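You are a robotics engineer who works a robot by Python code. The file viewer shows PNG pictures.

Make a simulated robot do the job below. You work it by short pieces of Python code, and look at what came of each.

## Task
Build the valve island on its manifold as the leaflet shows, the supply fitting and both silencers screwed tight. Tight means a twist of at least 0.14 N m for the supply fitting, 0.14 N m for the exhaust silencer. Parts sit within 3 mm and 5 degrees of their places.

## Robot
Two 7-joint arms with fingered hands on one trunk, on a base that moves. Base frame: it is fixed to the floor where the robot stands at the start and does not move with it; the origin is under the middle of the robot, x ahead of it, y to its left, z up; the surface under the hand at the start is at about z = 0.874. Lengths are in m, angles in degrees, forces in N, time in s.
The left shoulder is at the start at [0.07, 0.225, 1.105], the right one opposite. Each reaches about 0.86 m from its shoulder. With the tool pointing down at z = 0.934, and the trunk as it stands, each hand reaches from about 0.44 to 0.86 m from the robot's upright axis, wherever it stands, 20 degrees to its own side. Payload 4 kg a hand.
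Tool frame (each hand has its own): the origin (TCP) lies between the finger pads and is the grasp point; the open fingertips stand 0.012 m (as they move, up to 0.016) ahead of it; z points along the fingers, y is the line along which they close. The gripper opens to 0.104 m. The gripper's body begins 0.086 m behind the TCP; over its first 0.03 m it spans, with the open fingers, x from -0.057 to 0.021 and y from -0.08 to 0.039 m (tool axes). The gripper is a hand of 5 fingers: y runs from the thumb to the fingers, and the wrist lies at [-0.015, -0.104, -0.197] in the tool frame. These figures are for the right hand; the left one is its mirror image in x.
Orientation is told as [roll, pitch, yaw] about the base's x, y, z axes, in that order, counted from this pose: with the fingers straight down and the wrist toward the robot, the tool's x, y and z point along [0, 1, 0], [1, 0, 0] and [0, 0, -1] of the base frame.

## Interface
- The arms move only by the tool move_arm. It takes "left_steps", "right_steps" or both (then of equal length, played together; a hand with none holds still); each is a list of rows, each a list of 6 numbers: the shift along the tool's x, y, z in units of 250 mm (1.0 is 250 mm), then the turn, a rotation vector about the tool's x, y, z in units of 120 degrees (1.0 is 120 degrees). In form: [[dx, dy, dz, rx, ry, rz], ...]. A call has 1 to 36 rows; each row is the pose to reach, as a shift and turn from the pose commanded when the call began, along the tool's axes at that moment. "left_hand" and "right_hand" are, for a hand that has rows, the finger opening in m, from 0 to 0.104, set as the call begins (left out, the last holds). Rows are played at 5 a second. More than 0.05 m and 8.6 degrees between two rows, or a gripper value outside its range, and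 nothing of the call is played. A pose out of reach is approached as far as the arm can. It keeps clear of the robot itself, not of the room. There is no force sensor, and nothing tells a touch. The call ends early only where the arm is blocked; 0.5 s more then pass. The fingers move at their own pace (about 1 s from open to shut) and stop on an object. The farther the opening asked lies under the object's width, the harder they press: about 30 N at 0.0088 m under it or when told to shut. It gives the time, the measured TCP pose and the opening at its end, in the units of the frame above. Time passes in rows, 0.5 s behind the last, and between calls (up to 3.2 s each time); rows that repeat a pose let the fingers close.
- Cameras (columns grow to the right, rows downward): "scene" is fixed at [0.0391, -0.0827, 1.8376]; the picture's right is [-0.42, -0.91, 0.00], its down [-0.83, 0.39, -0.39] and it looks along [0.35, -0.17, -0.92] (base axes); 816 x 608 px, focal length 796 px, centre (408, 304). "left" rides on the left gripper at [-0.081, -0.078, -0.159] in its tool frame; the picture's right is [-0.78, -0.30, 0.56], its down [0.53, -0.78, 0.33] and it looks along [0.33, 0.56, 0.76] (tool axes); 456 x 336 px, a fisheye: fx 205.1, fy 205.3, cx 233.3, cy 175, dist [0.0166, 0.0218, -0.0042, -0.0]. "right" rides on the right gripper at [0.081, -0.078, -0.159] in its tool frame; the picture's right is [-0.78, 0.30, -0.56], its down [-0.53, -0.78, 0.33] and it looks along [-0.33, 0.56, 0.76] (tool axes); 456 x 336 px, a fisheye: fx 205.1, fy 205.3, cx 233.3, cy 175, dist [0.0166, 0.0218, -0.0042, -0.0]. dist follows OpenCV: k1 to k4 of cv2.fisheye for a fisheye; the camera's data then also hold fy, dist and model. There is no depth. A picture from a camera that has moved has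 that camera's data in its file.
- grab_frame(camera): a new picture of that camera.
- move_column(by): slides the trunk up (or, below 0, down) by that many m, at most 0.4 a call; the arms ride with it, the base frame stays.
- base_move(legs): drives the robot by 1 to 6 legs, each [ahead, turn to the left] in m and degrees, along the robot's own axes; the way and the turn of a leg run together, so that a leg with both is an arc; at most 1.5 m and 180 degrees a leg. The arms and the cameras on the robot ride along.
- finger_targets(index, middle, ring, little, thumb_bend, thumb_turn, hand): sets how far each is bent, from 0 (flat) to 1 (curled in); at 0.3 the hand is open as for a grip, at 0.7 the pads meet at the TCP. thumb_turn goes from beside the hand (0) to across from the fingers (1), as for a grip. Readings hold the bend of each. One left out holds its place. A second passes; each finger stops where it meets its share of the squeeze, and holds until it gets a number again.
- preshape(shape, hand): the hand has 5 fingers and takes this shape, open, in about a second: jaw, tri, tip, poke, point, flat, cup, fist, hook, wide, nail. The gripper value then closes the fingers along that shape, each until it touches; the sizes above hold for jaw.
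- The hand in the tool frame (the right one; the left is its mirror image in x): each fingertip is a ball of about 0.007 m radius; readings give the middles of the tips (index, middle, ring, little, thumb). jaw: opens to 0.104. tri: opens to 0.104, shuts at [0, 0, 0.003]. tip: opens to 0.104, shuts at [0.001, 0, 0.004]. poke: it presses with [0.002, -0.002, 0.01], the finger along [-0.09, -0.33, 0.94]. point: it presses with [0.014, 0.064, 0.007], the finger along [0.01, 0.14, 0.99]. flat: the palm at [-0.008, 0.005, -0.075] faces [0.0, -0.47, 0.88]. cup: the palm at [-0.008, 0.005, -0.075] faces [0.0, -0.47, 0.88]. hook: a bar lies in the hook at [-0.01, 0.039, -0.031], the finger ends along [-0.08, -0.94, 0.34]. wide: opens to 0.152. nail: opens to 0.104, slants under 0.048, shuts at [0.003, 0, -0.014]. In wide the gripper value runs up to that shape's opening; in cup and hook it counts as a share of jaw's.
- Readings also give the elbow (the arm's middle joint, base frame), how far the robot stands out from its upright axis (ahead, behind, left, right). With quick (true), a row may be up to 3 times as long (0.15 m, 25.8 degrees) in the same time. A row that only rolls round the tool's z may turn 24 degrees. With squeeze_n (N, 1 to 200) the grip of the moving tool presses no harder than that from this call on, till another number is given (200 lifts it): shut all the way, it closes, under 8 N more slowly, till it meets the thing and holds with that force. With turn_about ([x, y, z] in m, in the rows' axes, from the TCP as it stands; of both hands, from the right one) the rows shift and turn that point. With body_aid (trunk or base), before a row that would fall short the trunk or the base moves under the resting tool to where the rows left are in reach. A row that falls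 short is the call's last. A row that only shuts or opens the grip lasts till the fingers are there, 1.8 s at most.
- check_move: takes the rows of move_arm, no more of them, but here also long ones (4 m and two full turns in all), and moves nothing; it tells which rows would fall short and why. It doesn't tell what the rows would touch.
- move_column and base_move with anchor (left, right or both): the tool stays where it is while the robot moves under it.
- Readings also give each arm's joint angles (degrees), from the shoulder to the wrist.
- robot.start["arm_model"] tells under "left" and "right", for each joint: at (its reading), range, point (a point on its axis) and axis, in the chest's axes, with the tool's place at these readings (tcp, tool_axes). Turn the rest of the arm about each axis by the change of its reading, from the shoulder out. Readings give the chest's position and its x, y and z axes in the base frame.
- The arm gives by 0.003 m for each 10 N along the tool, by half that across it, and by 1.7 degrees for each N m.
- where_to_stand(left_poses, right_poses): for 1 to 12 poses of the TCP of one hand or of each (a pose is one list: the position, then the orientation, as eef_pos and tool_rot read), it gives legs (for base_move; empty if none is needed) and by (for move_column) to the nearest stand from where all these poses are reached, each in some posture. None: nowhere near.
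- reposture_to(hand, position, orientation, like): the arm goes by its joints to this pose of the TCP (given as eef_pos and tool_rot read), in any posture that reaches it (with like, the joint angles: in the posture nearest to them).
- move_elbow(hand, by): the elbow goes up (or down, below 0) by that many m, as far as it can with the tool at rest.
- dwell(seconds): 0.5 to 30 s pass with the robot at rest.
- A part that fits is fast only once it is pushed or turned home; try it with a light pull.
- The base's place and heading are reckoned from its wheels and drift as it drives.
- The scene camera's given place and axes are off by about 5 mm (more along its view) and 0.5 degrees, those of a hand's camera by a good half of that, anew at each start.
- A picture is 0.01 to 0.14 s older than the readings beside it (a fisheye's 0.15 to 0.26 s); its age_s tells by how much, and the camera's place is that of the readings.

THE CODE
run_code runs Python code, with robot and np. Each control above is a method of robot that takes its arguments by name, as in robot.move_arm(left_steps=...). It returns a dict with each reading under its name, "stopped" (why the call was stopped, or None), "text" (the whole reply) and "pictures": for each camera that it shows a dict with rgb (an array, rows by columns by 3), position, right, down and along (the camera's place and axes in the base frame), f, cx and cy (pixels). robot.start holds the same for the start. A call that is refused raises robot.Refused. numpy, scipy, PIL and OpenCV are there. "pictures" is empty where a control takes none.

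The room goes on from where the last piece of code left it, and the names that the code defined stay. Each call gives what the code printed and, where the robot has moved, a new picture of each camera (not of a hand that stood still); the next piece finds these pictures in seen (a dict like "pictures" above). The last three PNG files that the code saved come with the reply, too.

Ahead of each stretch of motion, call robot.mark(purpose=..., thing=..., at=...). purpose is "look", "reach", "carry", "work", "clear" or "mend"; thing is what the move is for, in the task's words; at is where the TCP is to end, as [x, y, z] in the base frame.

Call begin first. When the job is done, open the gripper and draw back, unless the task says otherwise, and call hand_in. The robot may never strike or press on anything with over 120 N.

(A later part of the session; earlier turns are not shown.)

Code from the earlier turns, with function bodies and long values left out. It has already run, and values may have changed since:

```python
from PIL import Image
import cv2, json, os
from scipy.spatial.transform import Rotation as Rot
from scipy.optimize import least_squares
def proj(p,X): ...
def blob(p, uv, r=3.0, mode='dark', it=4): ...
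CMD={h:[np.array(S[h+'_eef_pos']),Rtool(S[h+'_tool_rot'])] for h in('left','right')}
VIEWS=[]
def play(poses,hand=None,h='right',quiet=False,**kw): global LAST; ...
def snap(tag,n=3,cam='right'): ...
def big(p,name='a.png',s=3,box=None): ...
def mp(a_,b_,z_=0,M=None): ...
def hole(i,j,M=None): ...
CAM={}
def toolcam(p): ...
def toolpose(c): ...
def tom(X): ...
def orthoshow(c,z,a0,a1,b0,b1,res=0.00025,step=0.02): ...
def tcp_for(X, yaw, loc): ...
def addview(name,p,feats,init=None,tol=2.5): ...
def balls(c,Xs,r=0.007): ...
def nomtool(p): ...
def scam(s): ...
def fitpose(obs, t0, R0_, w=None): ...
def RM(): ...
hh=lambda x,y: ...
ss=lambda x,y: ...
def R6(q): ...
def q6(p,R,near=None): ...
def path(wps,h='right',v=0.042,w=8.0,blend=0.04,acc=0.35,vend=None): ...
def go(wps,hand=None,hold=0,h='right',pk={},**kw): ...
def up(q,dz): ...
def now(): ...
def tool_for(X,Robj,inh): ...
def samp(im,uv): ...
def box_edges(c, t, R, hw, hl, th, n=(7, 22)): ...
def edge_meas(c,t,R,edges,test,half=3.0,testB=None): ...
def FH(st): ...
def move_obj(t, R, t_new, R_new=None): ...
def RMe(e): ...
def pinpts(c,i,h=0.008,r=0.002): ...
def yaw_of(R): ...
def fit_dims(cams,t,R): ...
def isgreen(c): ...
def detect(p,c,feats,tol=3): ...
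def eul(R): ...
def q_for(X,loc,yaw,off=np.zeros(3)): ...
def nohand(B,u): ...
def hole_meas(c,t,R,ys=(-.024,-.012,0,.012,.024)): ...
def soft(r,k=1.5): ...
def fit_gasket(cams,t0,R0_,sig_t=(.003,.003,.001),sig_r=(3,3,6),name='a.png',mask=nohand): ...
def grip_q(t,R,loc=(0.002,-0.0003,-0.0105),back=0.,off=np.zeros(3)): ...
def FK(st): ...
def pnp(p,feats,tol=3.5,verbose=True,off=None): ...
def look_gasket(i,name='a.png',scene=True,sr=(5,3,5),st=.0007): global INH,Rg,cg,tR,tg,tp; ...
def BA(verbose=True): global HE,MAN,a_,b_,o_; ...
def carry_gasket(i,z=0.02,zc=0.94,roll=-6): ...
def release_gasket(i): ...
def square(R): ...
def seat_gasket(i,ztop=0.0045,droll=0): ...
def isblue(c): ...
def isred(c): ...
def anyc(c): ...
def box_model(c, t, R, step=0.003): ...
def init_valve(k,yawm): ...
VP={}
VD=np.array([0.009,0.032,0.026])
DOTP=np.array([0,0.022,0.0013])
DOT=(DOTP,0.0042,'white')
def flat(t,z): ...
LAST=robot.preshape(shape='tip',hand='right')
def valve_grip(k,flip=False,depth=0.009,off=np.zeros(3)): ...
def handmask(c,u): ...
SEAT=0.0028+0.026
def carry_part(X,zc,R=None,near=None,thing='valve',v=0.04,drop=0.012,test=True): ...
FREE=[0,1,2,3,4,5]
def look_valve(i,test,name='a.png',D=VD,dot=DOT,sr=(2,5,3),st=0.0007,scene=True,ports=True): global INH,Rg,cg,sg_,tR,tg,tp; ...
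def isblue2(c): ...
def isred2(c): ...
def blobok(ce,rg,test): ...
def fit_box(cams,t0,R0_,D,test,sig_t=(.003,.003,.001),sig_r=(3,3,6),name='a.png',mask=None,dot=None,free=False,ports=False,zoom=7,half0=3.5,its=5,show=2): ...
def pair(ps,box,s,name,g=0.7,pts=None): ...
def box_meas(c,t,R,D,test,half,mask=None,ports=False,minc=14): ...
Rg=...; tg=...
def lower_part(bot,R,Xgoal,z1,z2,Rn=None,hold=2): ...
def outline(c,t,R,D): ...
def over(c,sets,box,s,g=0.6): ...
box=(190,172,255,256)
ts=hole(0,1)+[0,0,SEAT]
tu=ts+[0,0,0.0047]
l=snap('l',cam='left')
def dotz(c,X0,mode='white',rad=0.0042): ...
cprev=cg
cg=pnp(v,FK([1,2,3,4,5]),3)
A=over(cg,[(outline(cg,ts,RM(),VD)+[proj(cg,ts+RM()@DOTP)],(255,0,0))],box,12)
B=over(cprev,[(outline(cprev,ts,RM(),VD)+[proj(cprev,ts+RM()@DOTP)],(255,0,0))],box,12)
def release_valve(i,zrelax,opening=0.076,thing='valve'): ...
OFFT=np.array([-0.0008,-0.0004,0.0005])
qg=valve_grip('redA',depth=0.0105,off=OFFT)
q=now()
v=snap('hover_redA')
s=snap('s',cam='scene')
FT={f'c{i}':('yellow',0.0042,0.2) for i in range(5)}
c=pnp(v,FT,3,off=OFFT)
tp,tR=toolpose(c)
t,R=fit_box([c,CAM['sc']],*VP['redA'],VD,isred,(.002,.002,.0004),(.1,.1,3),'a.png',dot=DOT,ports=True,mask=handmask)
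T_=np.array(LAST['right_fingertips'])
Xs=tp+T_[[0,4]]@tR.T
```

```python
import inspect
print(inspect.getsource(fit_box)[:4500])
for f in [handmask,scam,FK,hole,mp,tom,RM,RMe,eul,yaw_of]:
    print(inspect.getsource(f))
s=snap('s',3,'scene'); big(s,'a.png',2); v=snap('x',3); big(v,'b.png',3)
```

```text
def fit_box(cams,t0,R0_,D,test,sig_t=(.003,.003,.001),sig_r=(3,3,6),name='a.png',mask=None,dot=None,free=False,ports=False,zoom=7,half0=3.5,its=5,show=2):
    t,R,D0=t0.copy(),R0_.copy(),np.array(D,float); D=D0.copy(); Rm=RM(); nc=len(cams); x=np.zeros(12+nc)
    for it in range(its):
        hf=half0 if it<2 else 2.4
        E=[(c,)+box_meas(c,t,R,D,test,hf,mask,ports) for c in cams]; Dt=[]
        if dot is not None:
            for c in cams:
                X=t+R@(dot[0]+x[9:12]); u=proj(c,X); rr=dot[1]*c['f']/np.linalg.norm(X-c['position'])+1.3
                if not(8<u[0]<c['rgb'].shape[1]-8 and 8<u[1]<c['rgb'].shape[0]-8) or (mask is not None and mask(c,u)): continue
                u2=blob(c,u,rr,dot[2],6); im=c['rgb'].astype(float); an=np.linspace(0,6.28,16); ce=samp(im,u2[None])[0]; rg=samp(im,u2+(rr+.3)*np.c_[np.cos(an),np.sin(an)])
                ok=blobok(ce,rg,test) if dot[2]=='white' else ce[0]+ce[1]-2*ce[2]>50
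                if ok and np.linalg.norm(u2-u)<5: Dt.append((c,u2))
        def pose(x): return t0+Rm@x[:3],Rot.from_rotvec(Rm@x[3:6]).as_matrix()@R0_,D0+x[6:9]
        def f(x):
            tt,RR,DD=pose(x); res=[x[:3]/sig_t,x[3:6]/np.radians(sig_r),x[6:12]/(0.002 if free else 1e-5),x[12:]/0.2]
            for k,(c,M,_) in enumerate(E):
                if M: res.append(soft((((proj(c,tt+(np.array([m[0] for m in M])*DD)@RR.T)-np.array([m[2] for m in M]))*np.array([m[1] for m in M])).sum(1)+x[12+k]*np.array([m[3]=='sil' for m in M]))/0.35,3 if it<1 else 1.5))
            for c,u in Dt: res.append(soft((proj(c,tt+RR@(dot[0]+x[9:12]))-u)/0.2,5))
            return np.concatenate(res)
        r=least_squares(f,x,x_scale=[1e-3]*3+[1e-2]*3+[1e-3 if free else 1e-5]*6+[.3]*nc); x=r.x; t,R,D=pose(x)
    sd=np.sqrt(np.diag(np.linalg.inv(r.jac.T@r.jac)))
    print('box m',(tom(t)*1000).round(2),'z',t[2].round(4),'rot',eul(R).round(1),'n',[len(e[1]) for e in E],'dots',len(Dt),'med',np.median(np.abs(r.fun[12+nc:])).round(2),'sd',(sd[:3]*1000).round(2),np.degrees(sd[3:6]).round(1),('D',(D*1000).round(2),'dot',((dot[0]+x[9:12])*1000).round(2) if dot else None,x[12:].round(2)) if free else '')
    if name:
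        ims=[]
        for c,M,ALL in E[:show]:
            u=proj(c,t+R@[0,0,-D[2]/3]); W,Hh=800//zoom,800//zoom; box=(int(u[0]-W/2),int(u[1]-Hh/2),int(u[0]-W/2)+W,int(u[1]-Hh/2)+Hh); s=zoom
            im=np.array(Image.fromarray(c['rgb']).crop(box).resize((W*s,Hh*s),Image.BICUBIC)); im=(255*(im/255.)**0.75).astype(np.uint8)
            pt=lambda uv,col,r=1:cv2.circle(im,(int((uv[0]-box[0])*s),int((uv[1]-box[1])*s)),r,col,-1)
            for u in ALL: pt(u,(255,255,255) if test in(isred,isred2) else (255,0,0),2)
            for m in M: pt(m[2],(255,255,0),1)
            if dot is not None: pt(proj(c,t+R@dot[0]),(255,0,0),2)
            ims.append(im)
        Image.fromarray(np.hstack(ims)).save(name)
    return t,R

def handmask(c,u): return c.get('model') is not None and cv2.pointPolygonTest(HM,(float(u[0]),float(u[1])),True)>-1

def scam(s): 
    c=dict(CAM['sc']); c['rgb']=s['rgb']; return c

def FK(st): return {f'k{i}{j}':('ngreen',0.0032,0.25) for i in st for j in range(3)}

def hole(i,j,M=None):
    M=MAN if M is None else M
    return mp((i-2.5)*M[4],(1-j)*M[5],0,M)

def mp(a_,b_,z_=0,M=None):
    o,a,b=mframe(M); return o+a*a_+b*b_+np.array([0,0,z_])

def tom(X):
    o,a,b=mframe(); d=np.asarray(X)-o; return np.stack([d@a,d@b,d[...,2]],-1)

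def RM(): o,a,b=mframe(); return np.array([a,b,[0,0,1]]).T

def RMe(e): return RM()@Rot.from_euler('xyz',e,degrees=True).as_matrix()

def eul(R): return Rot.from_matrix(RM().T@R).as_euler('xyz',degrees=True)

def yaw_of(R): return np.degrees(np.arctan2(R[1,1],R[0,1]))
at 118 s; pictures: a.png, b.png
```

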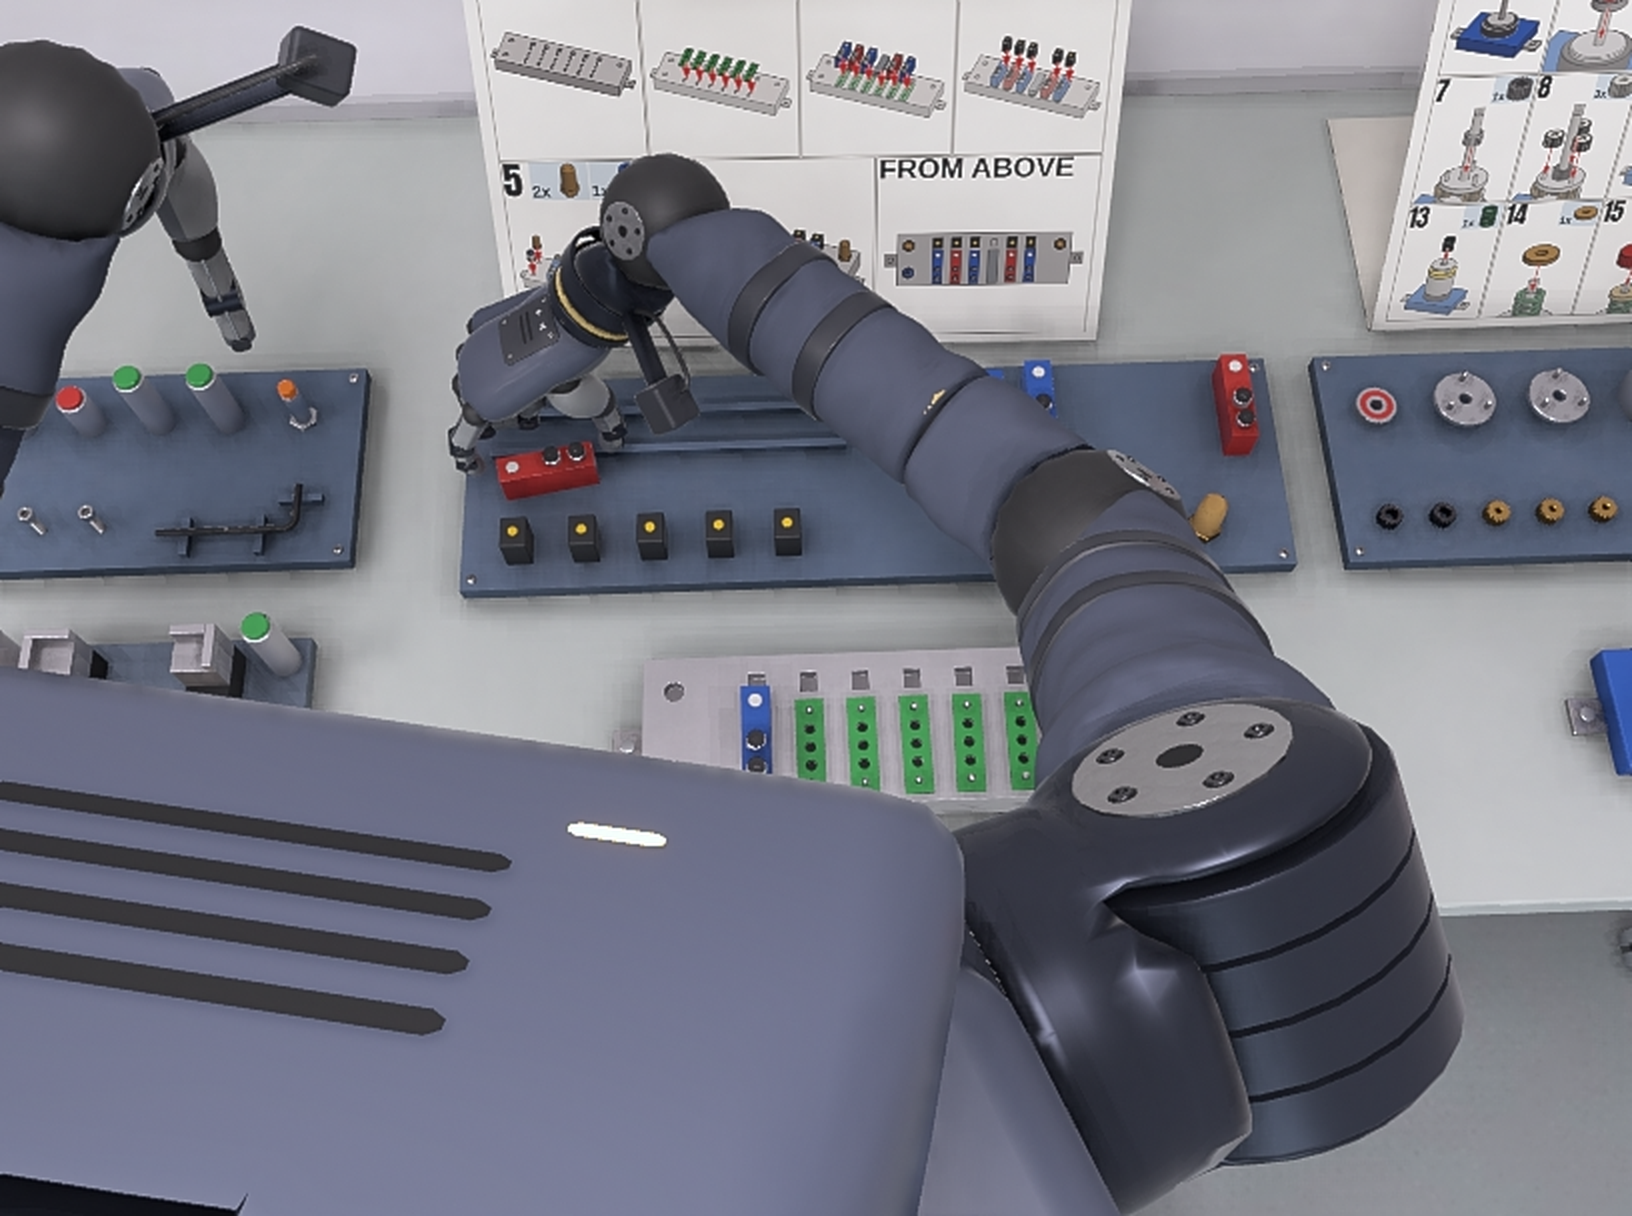

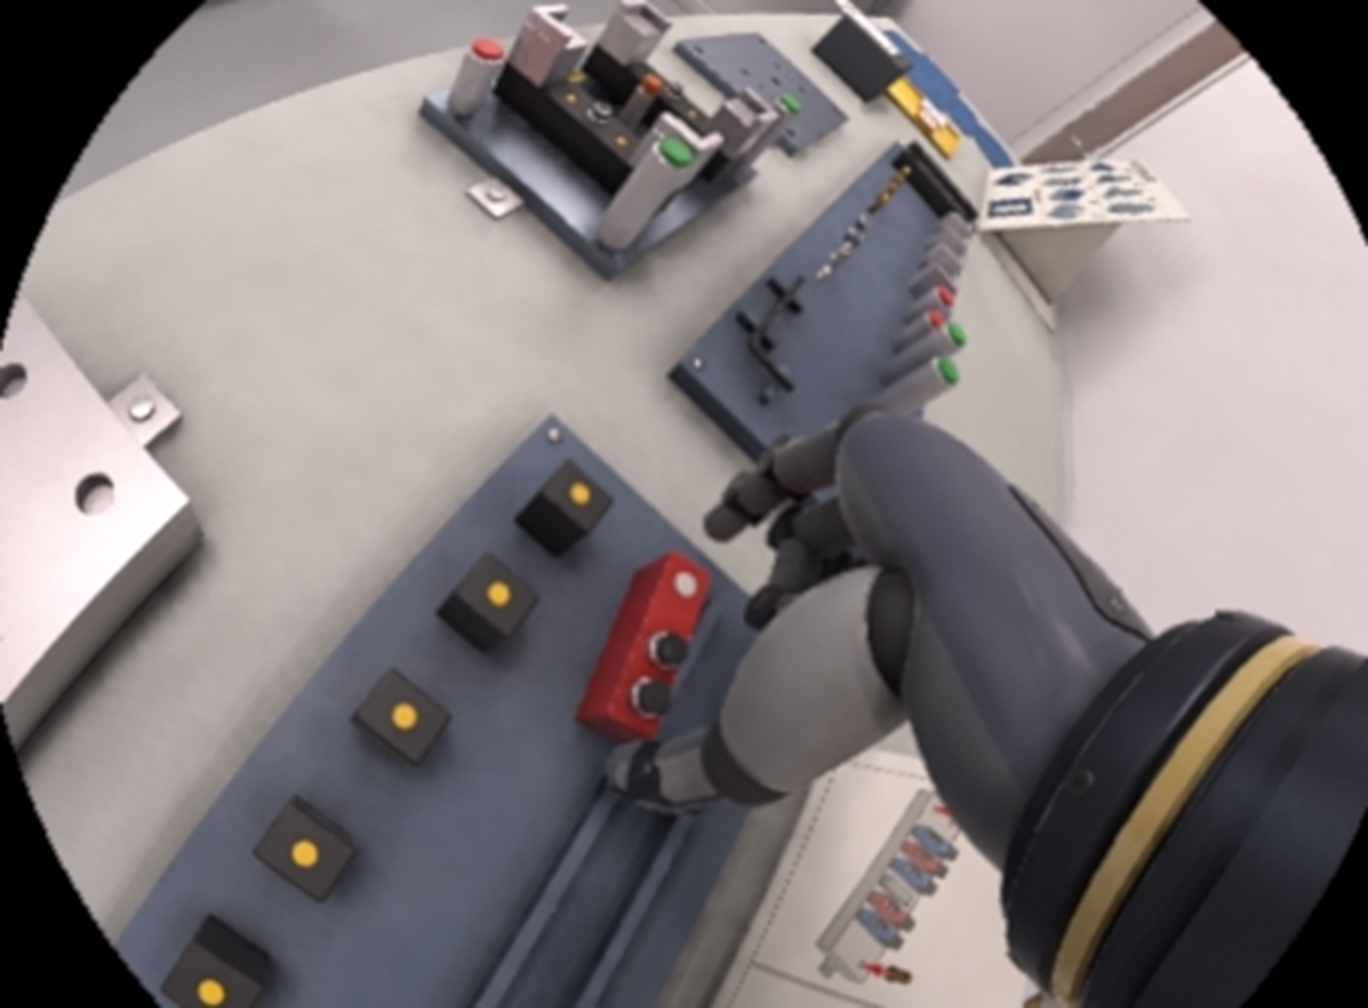

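```python
q=now(); q[2]=0.8952
robot.mark(purpose='reach',thing='red valve',at=list(map(float,q[:3])))
go([q],hold=1,pk=dict(v=0.012,acc=0.5,vend=0.35))
r=play([tuple(CMD['right'])],hand=0.0,squeeze_n=14)
print(r['text'][:1200])
v=snap('g'); F={f'c{k}':('yellow',0.0042,0.25) for k in range(5)}
cg=pnp(v,F,3,off=OFFT); tp,tR=toolpose(cg)
sg_=scam(snap('s',cam='scene'))
t,R=VP['redA']
tg,Rg=fit_box([cg,sg_],t,R,VD,isred,(.002,.002,.001),(2,3,3),'a.png',dot=DOT,ports=True,mask=handmask)
INH=(tR.T@(tg-tp),tR.T@Rg); print(INH[0]*1000, np.degrees(Rot.from_matrix(INH[1]@np.diag([1,-1,-1.]).T).as_rotvec()))
big(v,'b.png',3)
```

```text
t 118.6 pos [0.5721, -0.1296, 0.8956] rot [-0.1, 0.0, 76.7] gap 0.0746 stopped None
  cmd [ 0.5714 -0.1287  0.8952] [ 0.    0.   76.41] tips [0.0, 0.0455, 0.004] [0.0, -0.046, 0.0029] q [36.7, 19.9, -39.0, 59.1, 70.5, -64.2, -67.3]
t 120.1 pos [0.5723, -0.1294, 0.8961] rot [-0.2, -0.1, 76.7] gap 0.0588 stopped None
  cmd [ 0.5714 -0.1287  0.8952] [ 0.    0.   76.41] tips [0.0005, 0.0346, 0.0031] [0.0002, -0.0381, 0.0027] q [36.7, 19.9, -39.0, 59.2, 70.4, -64.2, -67.2]
t: 120.1
left_eef_pos: [0.6102, -0.0049, 1.1732]
left_tool_rot: [-0.1, 0.1, -0.1]
left_finger_gap: 0.1035
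left_shape: jaw
left_bend: [0.3, 0.3, 0.3, 0.3, 0.3, 0.97]
left_fingertips: [[-0.0064, 0.0578, 0.0034], [0.011, 0.0596, 0.0043], [0.028, 0.0605, 0.0001], [0.043, 0.0569, -0.0182], [-0.0006, -0.0591, 0.0023]]
left_joint angles: [58.3, 6.4, -50.8, 88.5, 20.5, -97.2, 50.6]
left_elbow: [0.356, 0.2483, 1.2309]
right_eef_pos: [0.5723, -0.1294, 0.8961]
right_tool_rot: [-0.2, -0.1, 76.7]
right_finger_gap: 0.0588
right_shape: tip
right_bend: [0.48, 0.97, 0.98, 0.99, 0.46, 1.0]
right_fingertips: [[0.0005, 0.0346, 0.0031], [-0.0082, -0.0045, -0.0533], [-0.0249, -0.0085, -0.0601], [-0.0363, -0.0086, -0.0658], [0.0002, -0.0381, 0.0027]]
right_joint angles: [36.7, 19.9, -39.0, 59.2, 70.4, -64.2, -67.2]
right_elbow: [0.27, -0.325, 1.1517]
right joints allow a turn about the tool's z of: [120.0, -40.0]
trunk travel left (down, up): [-0.89, 0.05]
robot x, y, heading: [0.0024, -0.004, 0.2]
stands out: [0.687, 0.27, 0.318, 0.403]
chest position: [0.0011, -0.0004, 1.394]
chest axes: [[1.0, 0.0, -0.0002], [0.0, 1.0, 0.0], [0.0002, 0.0, 1.0]]
pnp n 4 rms 0.07 tool-cmd [-1.66 -0.75  1.02]
box m [-220.16  203.49    9.31] z 0.9029 rot [-0.3 -0.2 99.7] n [50, 41] dots 2 med 0.29 sd [0.17 0.18 0.36] [0.4 0.6 0.3] 
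[-0.4738 -0.7272 -6.6539] [   0.0341    0.3996 -179.6049]
at 120 s; pictures: scene, right, a.png, b.png
```

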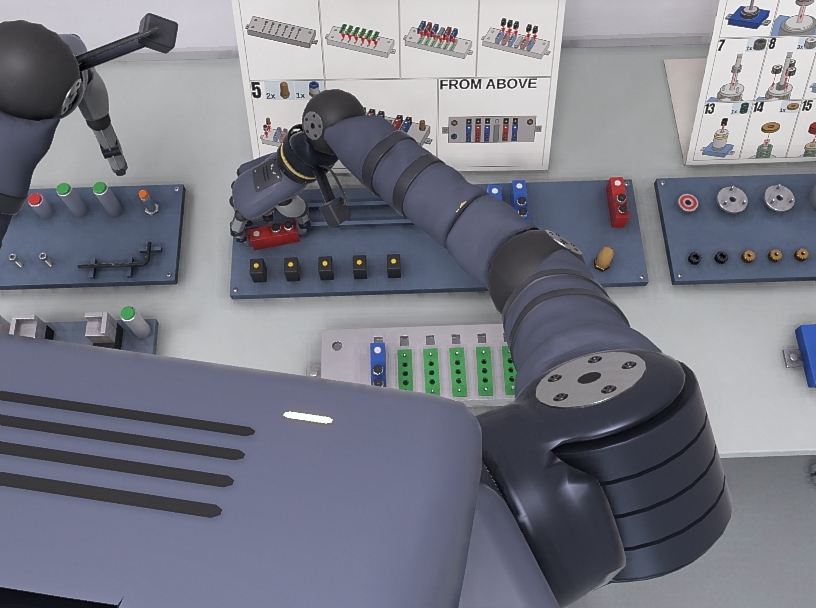

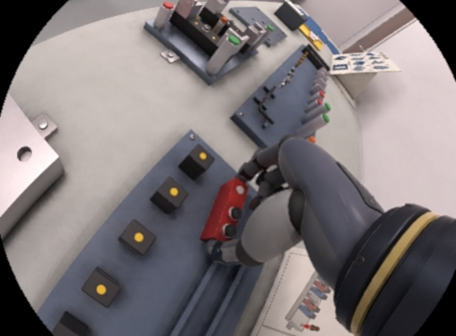

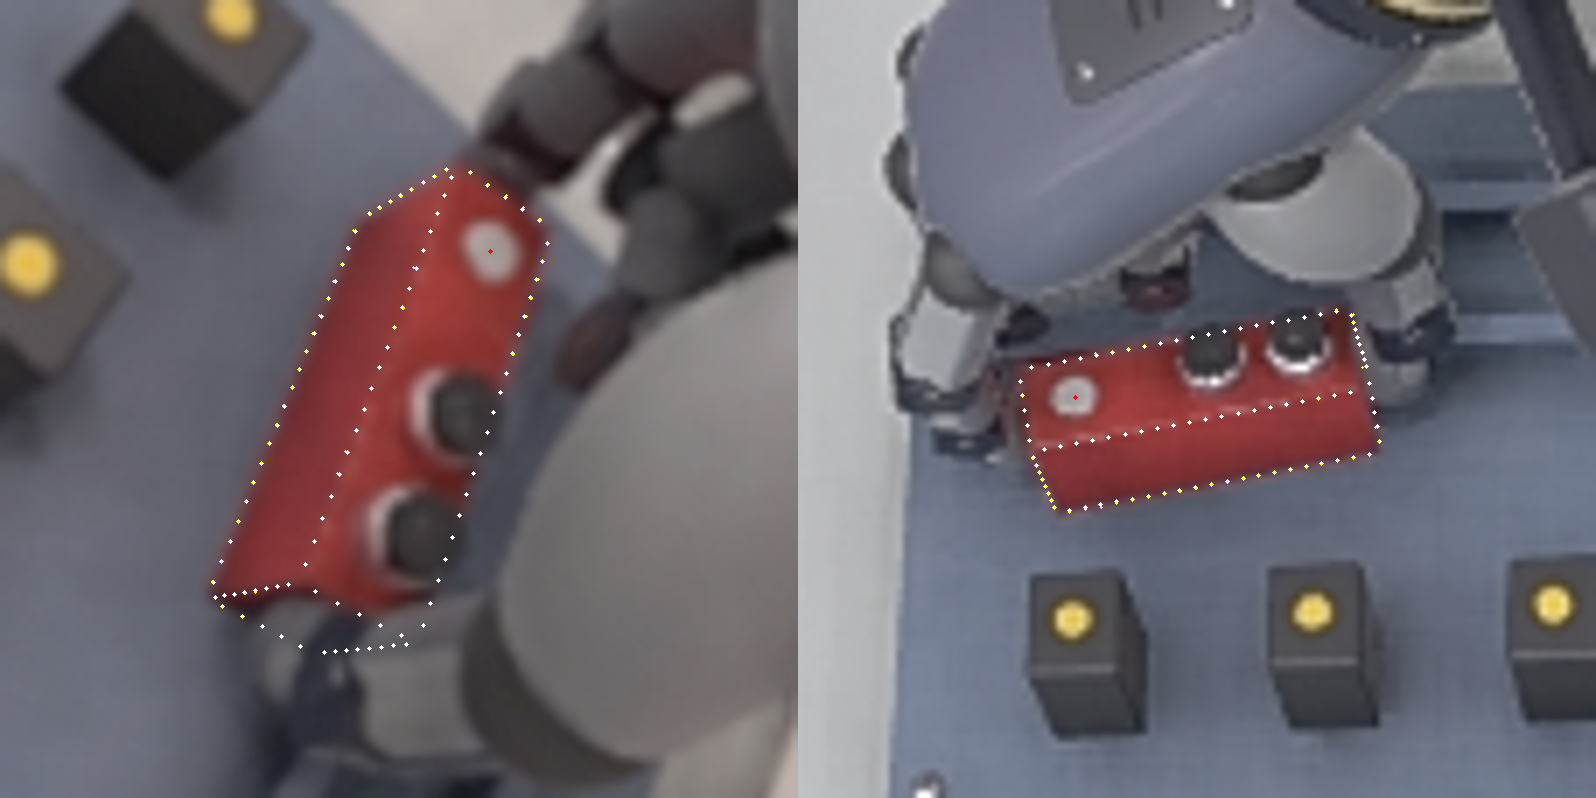

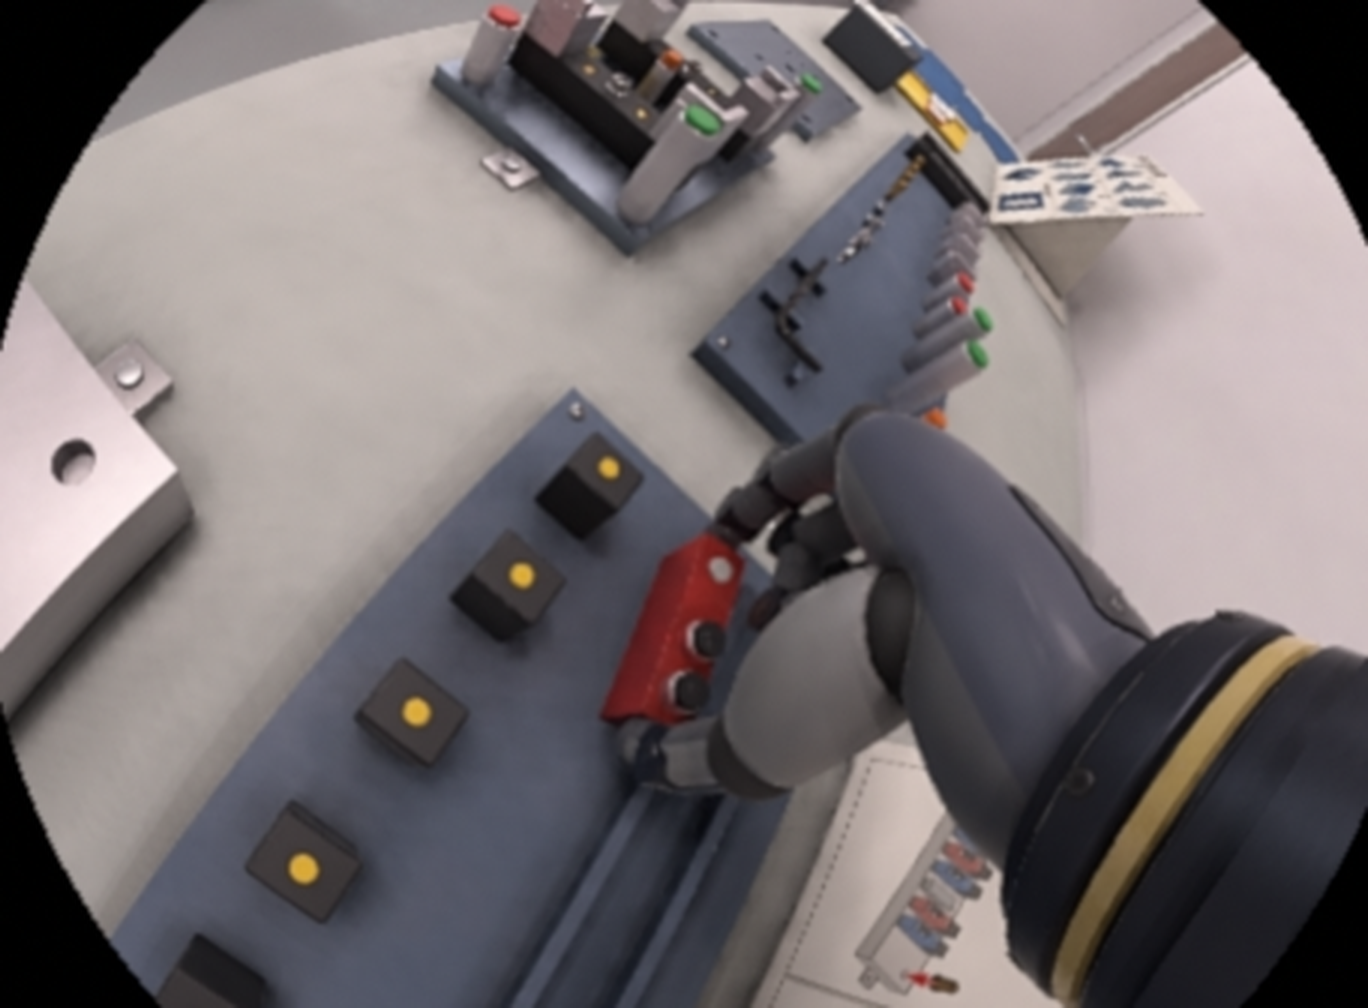

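```python
SEAT=0.0298
INH=(INH[0]+[0,0,0.0015],INH[1])
carry_part(hole(1,1)+[0,0,SEAT+0.013],0.966,near=-23,thing='red valve')
look_valve(1,isred2,st=0.003)
big(VIEWS[-1],'b.png',3)
```

```text
19 rows [  0.3174  -0.2051   0.9308 -23.0297  -0.0805  -0.2429]
t 124.1 pos [0.3179, -0.205, 0.9301] rot [0.0, -0.2, -22.9] gap 0.0571 stopped None
  cmd [ 0.3174 -0.2051  0.9308] [  0.02  -0.26 -23.03] tips [-0.0013, 0.0351, 0.0041] [0.0002, -0.0381, 0.0027] q [-28.7, 15.5, -19.5, 129.8, -24.5, -72.7, 50.3]
pnp n 8 rms 0.12 tool-cmd [-1.04 -0.42  0.19]
box m [-49.47  -0.23  43.88] z 0.9374 rot [-0.7  2.3 -0.2] n [61, 0] dots 1 med 0.3 sd [0.38 0.37 0.8 ] [0.6 0.3 0.3] 
bottom err [-1.   -0.56 17.9 ] inh [-0.86 -0.77 -6.44] turned in hand [0.7 2.5 0.4]
at 124 s; pictures: scene, right, a.png, b.png
```

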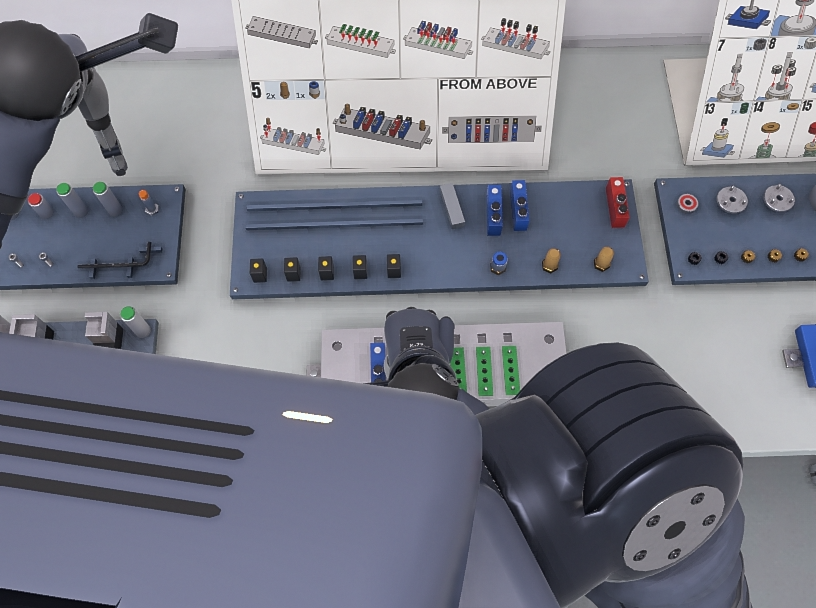

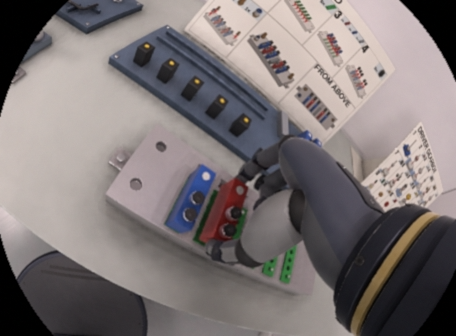

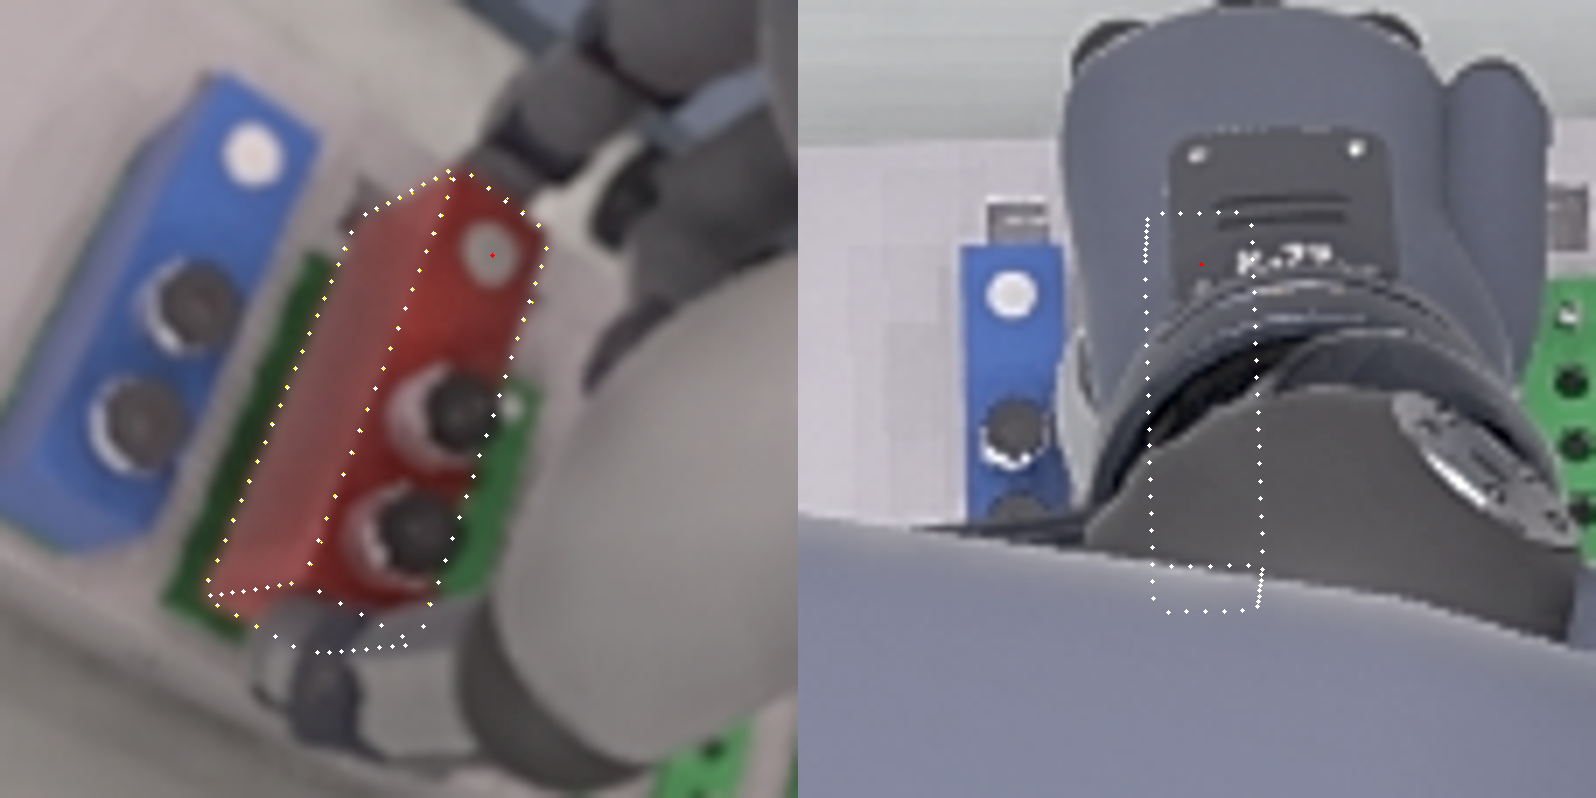

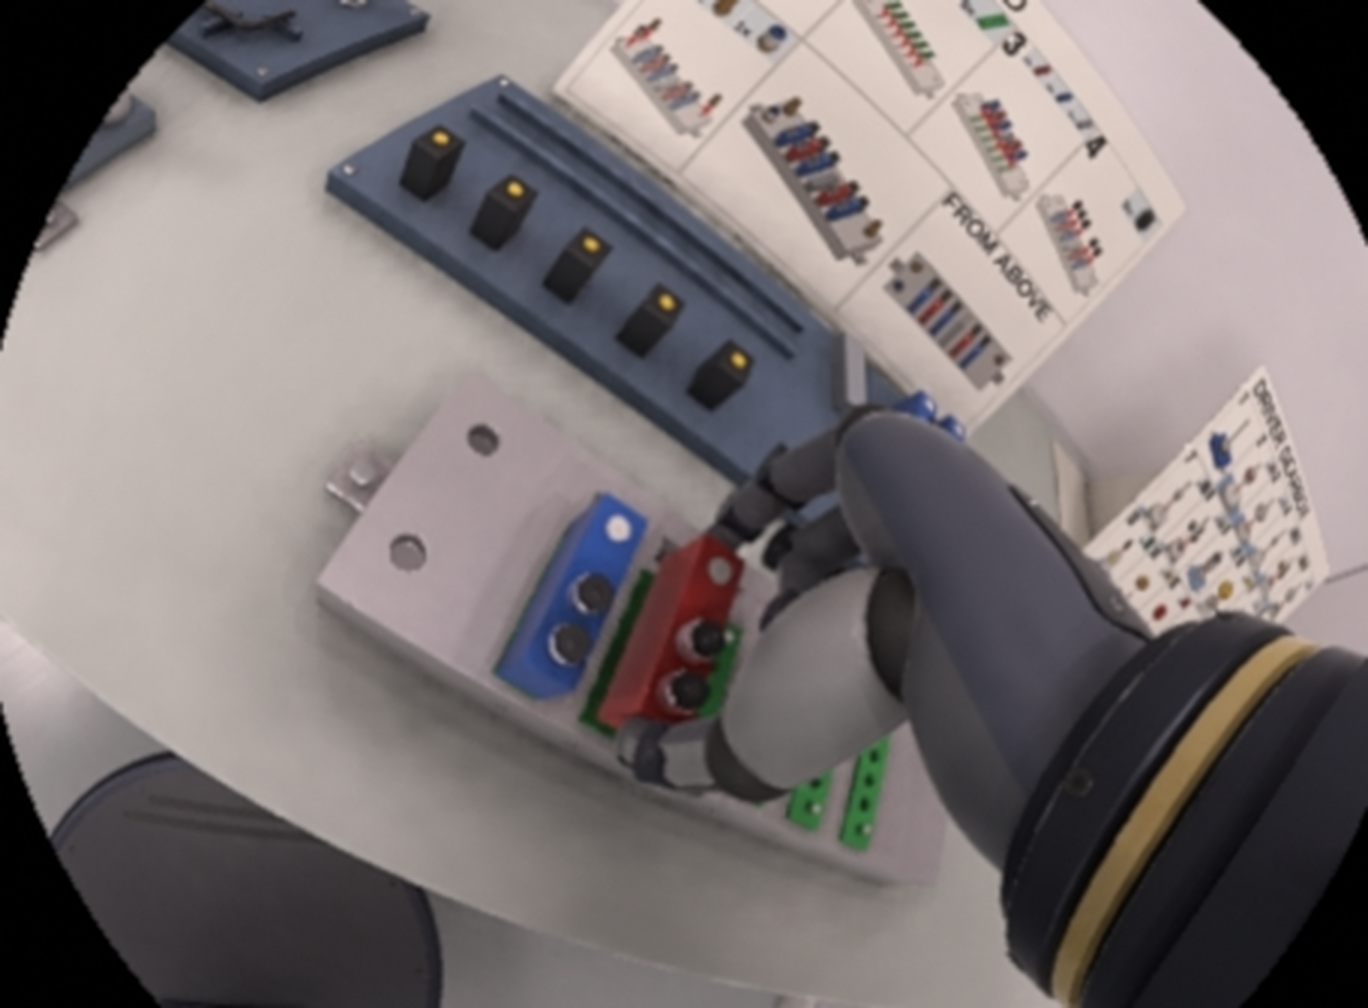

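```python
vg=[v for v in VIEWS if v['tag']=='g'][-1]; vm=VIEWS[-1]
box=(190,165,270,265)
ims=[]
for v in (vg,vm):
    im=np.array(Image.fromarray(v['rgb']).crop(box).resize((800,1000),Image.BICUBIC)); im=(255*(im/255.)**0.7).astype(np.uint8)
    for k in range(0,800,50): im[::6,k]=255
    for k in range(0,1000,50): im[k,::6]=255
    ims.append(im)
Image.fromarray(np.hstack(ims)).save('a.png')
```

```text
at 124 s; pictures: a.png
```

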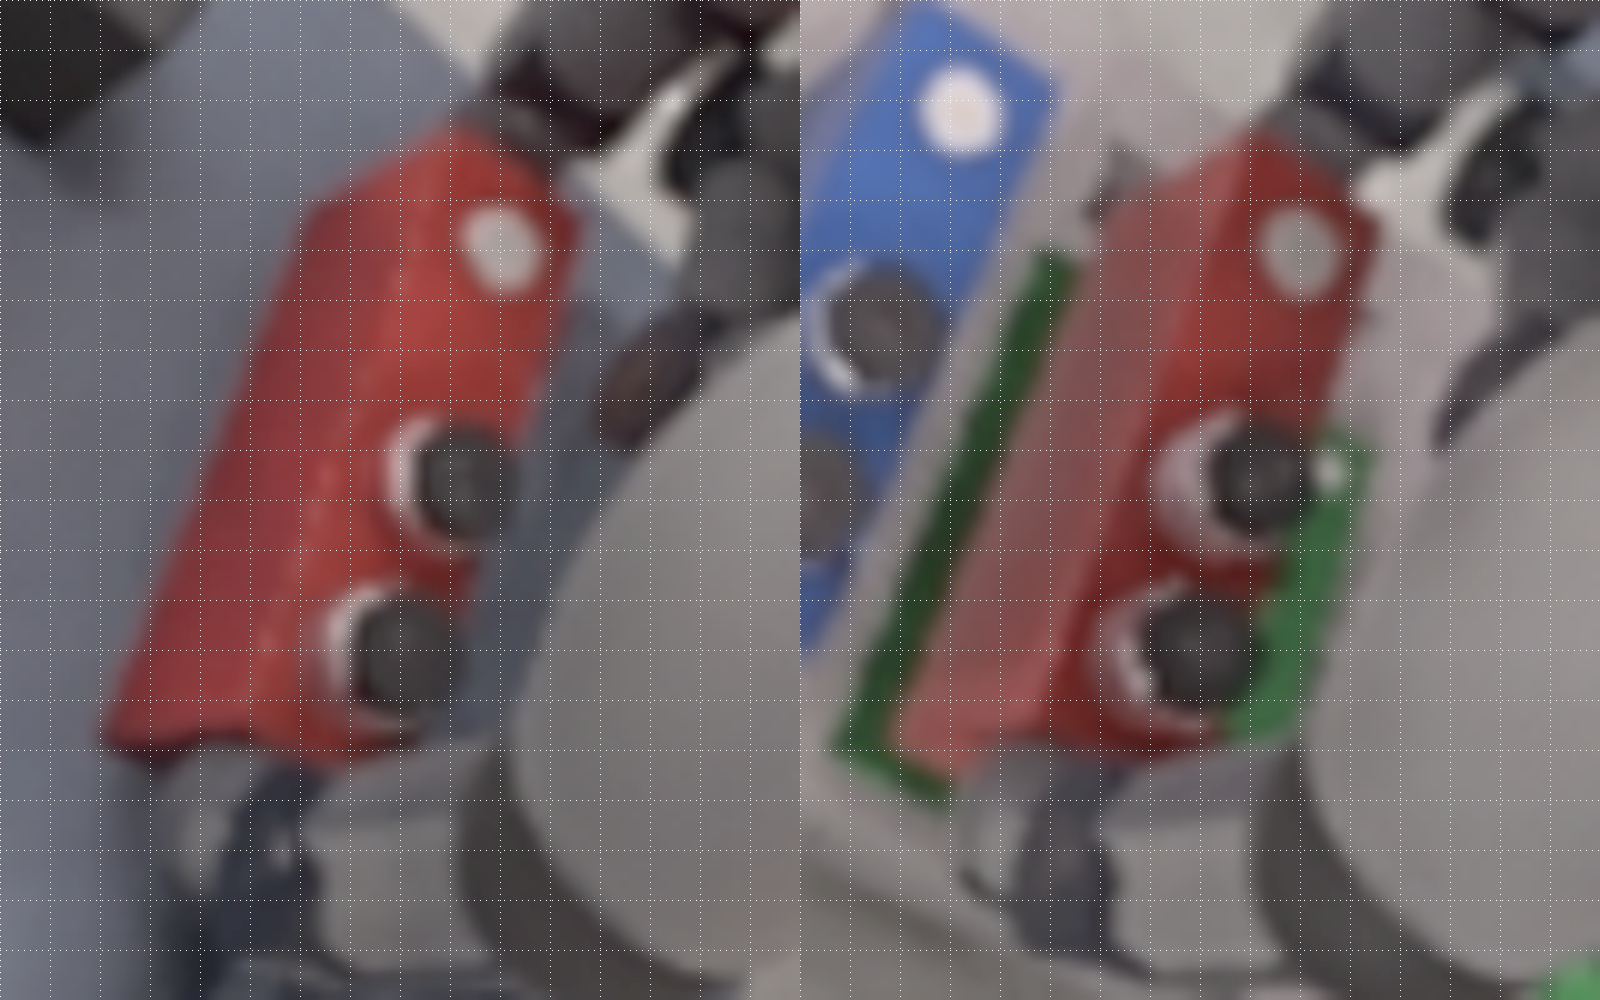

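```python
Rg2=RMe([-0.5,1.8,-0.2]); bot=tg+Rg2@[0,0,-VD[2]]; print(tom(bot)*1000)
robot.mark(purpose='carry',thing='red valve',at=list(map(float,now()[:3]-[0,0,0.015])))
r=lower_part(bot,Rg2,hole(1,1),0.0115,0.0025,Rn=RM())
look_valve(1,isred2,st=0.003,scene=False)
big(VIEWS[-1],'b.png',3)
```

```text
[-50.2905  -0.4584  17.8924]
t 125.8 pos [0.318, -0.2055, 0.9171] rot [-1.7, -0.7, -23.0] gap 0.0573 stopped None
  cmd [ 0.3176 -0.2053  0.9154] [ -1.78  -0.74 -22.82] tips [0.0011, 0.0351, 0.0038] [0.0002, -0.0381, 0.0027] q [-28.4, 14.7, -20.2, 127.0, -27.0, -71.7, 50.8]
pnp n 8 rms 0.13 tool-cmd [-0.93 -0.35  1.88]
box m [-49.19   0.36  29.59] z 0.9232 rot [-0.2  1.4  1. ] n [45] dots 1 med 0.32 sd [0.4  0.39 0.78] [0.6 0.5 0.3] 
bottom err [-0.32  0.24  3.59] inh [-1.23 -0.5  -5.84] turned in hand [-0.1  0.7 -1.3]
at 126 s; pictures: scene, right, a.png, b.png
```

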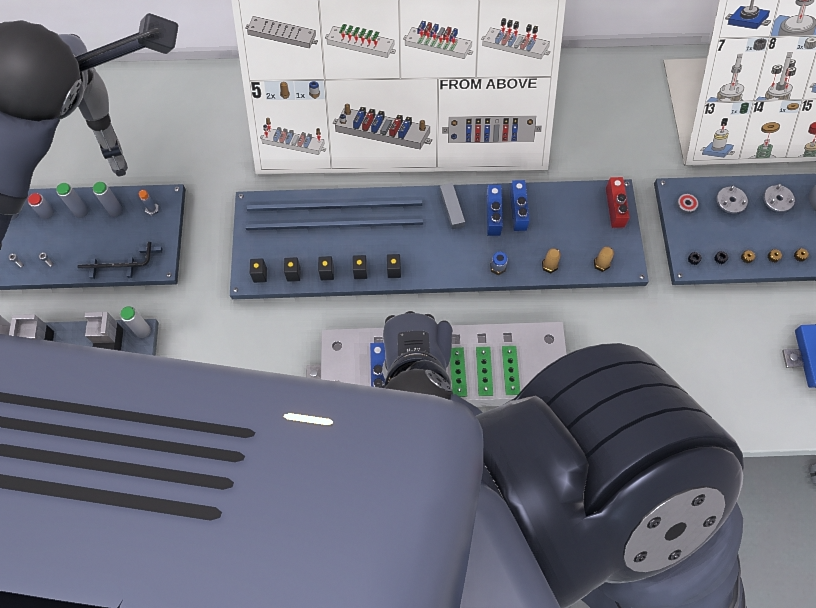

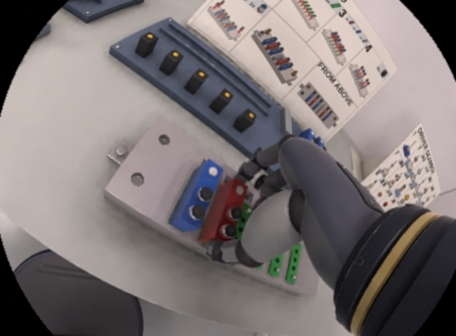

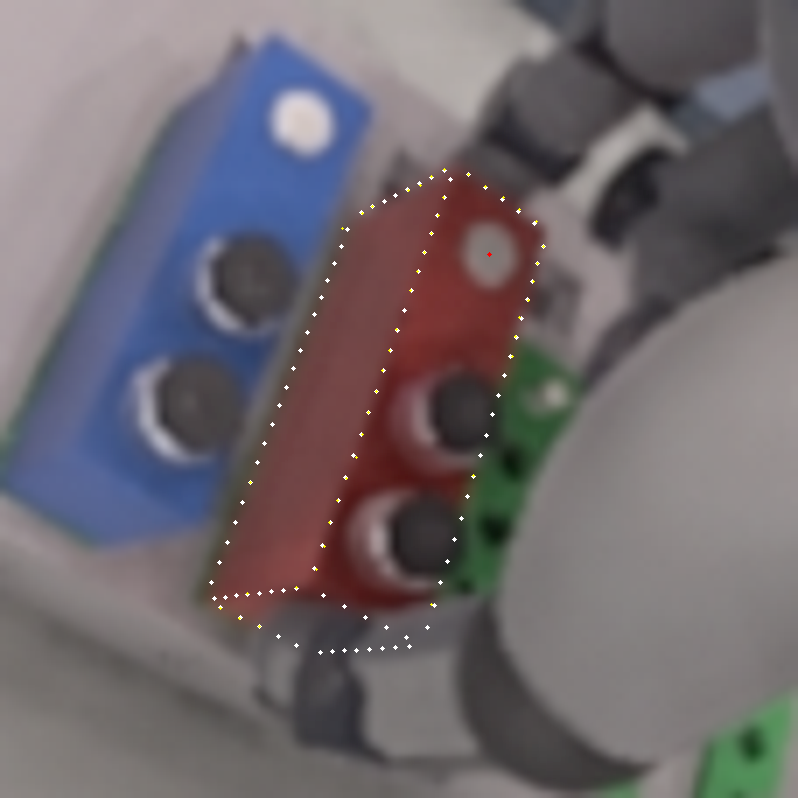

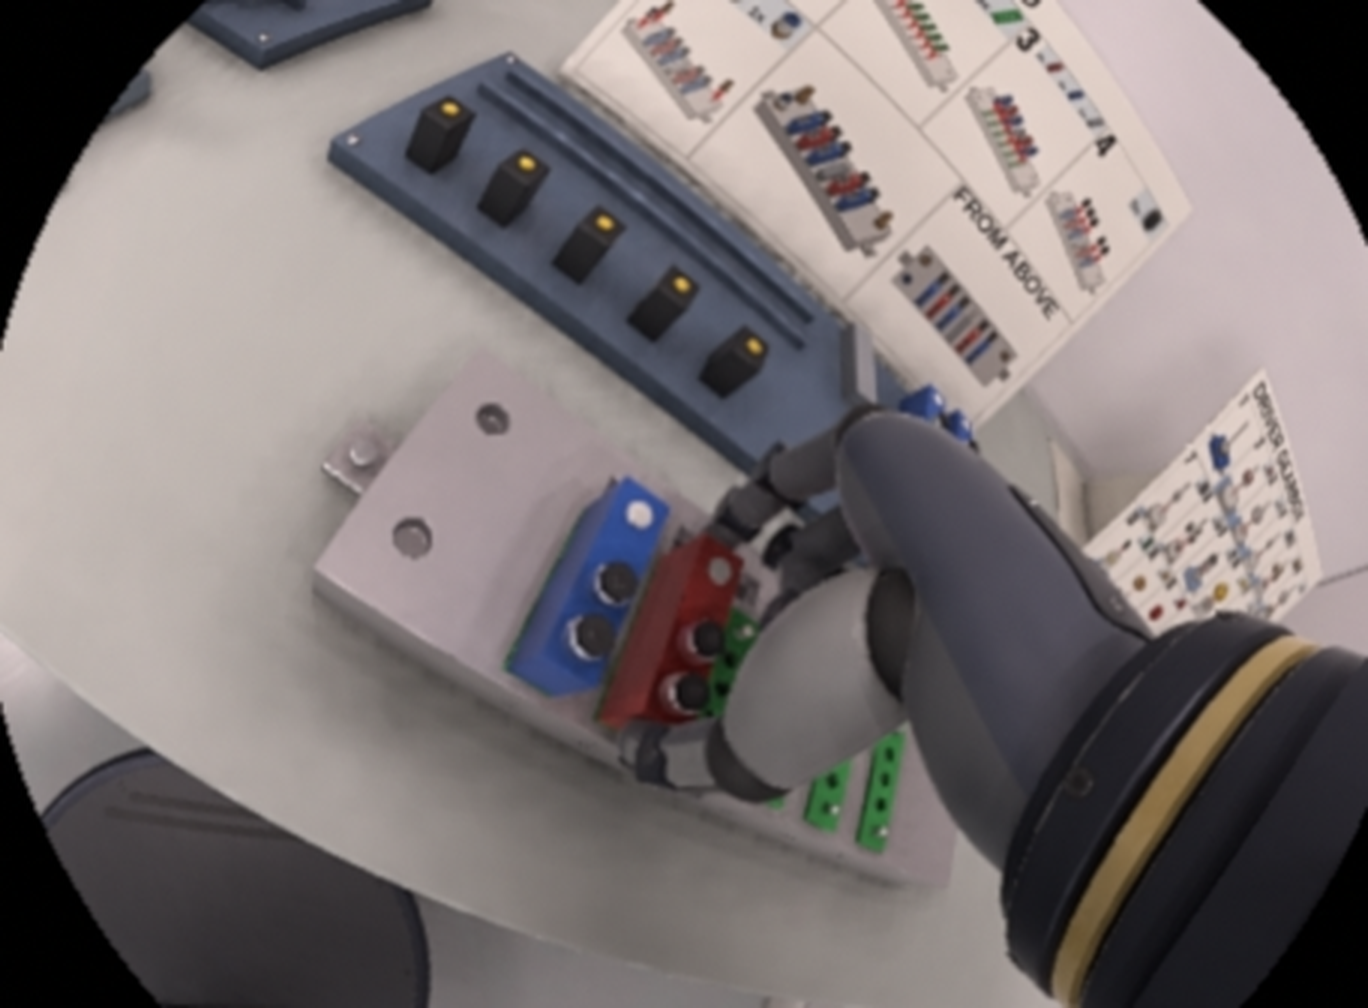

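```python
for i in (0,1): print(i,dotz(cg,hole(i,1)+RM()@DOT[0]+[0,0,0.030]))
q=now(); q[2]-=0.003
robot.mark(purpose='work',thing='red valve',at=list(map(float,q[:3])))
go([q],hold=1,pk=dict(v=0.002,acc=1.0))
look_valve(1,isred2,st=0.003,scene=False)
for i in (0,1): print(i,dotz(cg,hole(i,1)+RM()@DOT[0]+[0,0,0.030]))
```

```text
0 (np.float64(0.12), array([0.1 , 0.15]))
1 (np.float64(-0.37), array([0.07, 0.16]))
t 126.5 pos [0.3179, -0.2054, 0.9168] rot [-1.7, -0.7, -22.9] gap 0.0573 stopped None
  cmd [ 0.3176 -0.2053  0.9124] [ -1.78  -0.74 -22.82] tips [-0.0001, 0.0342, 0.0039] [0.0002, -0.0381, 0.0027] q [-28.3, 14.7, -20.2, 126.9, -27.0, -71.5, 50.9]
pnp n 7 rms 0.11 tool-cmd [-1.09 -0.43  4.79]
box m [-48.93  -0.03  29.85] z 0.9234 rot [-0.2  2.1  1.3] n [46] dots 1 med 0.39 sd [0.43 0.4  0.82] [0.6 0.6 0.3] 
bottom err [-0.38 -0.12  3.87] inh [-1.36 -0.77 -6.2 ] turned in hand [-0.1  0.7 -0.3]
0 (np.float64(0.2), array([0.02, 0.03]))
1 (np.float64(-0.41), array([-0.01, -0.02]))
at 127 s; pictures: scene, a.png
```

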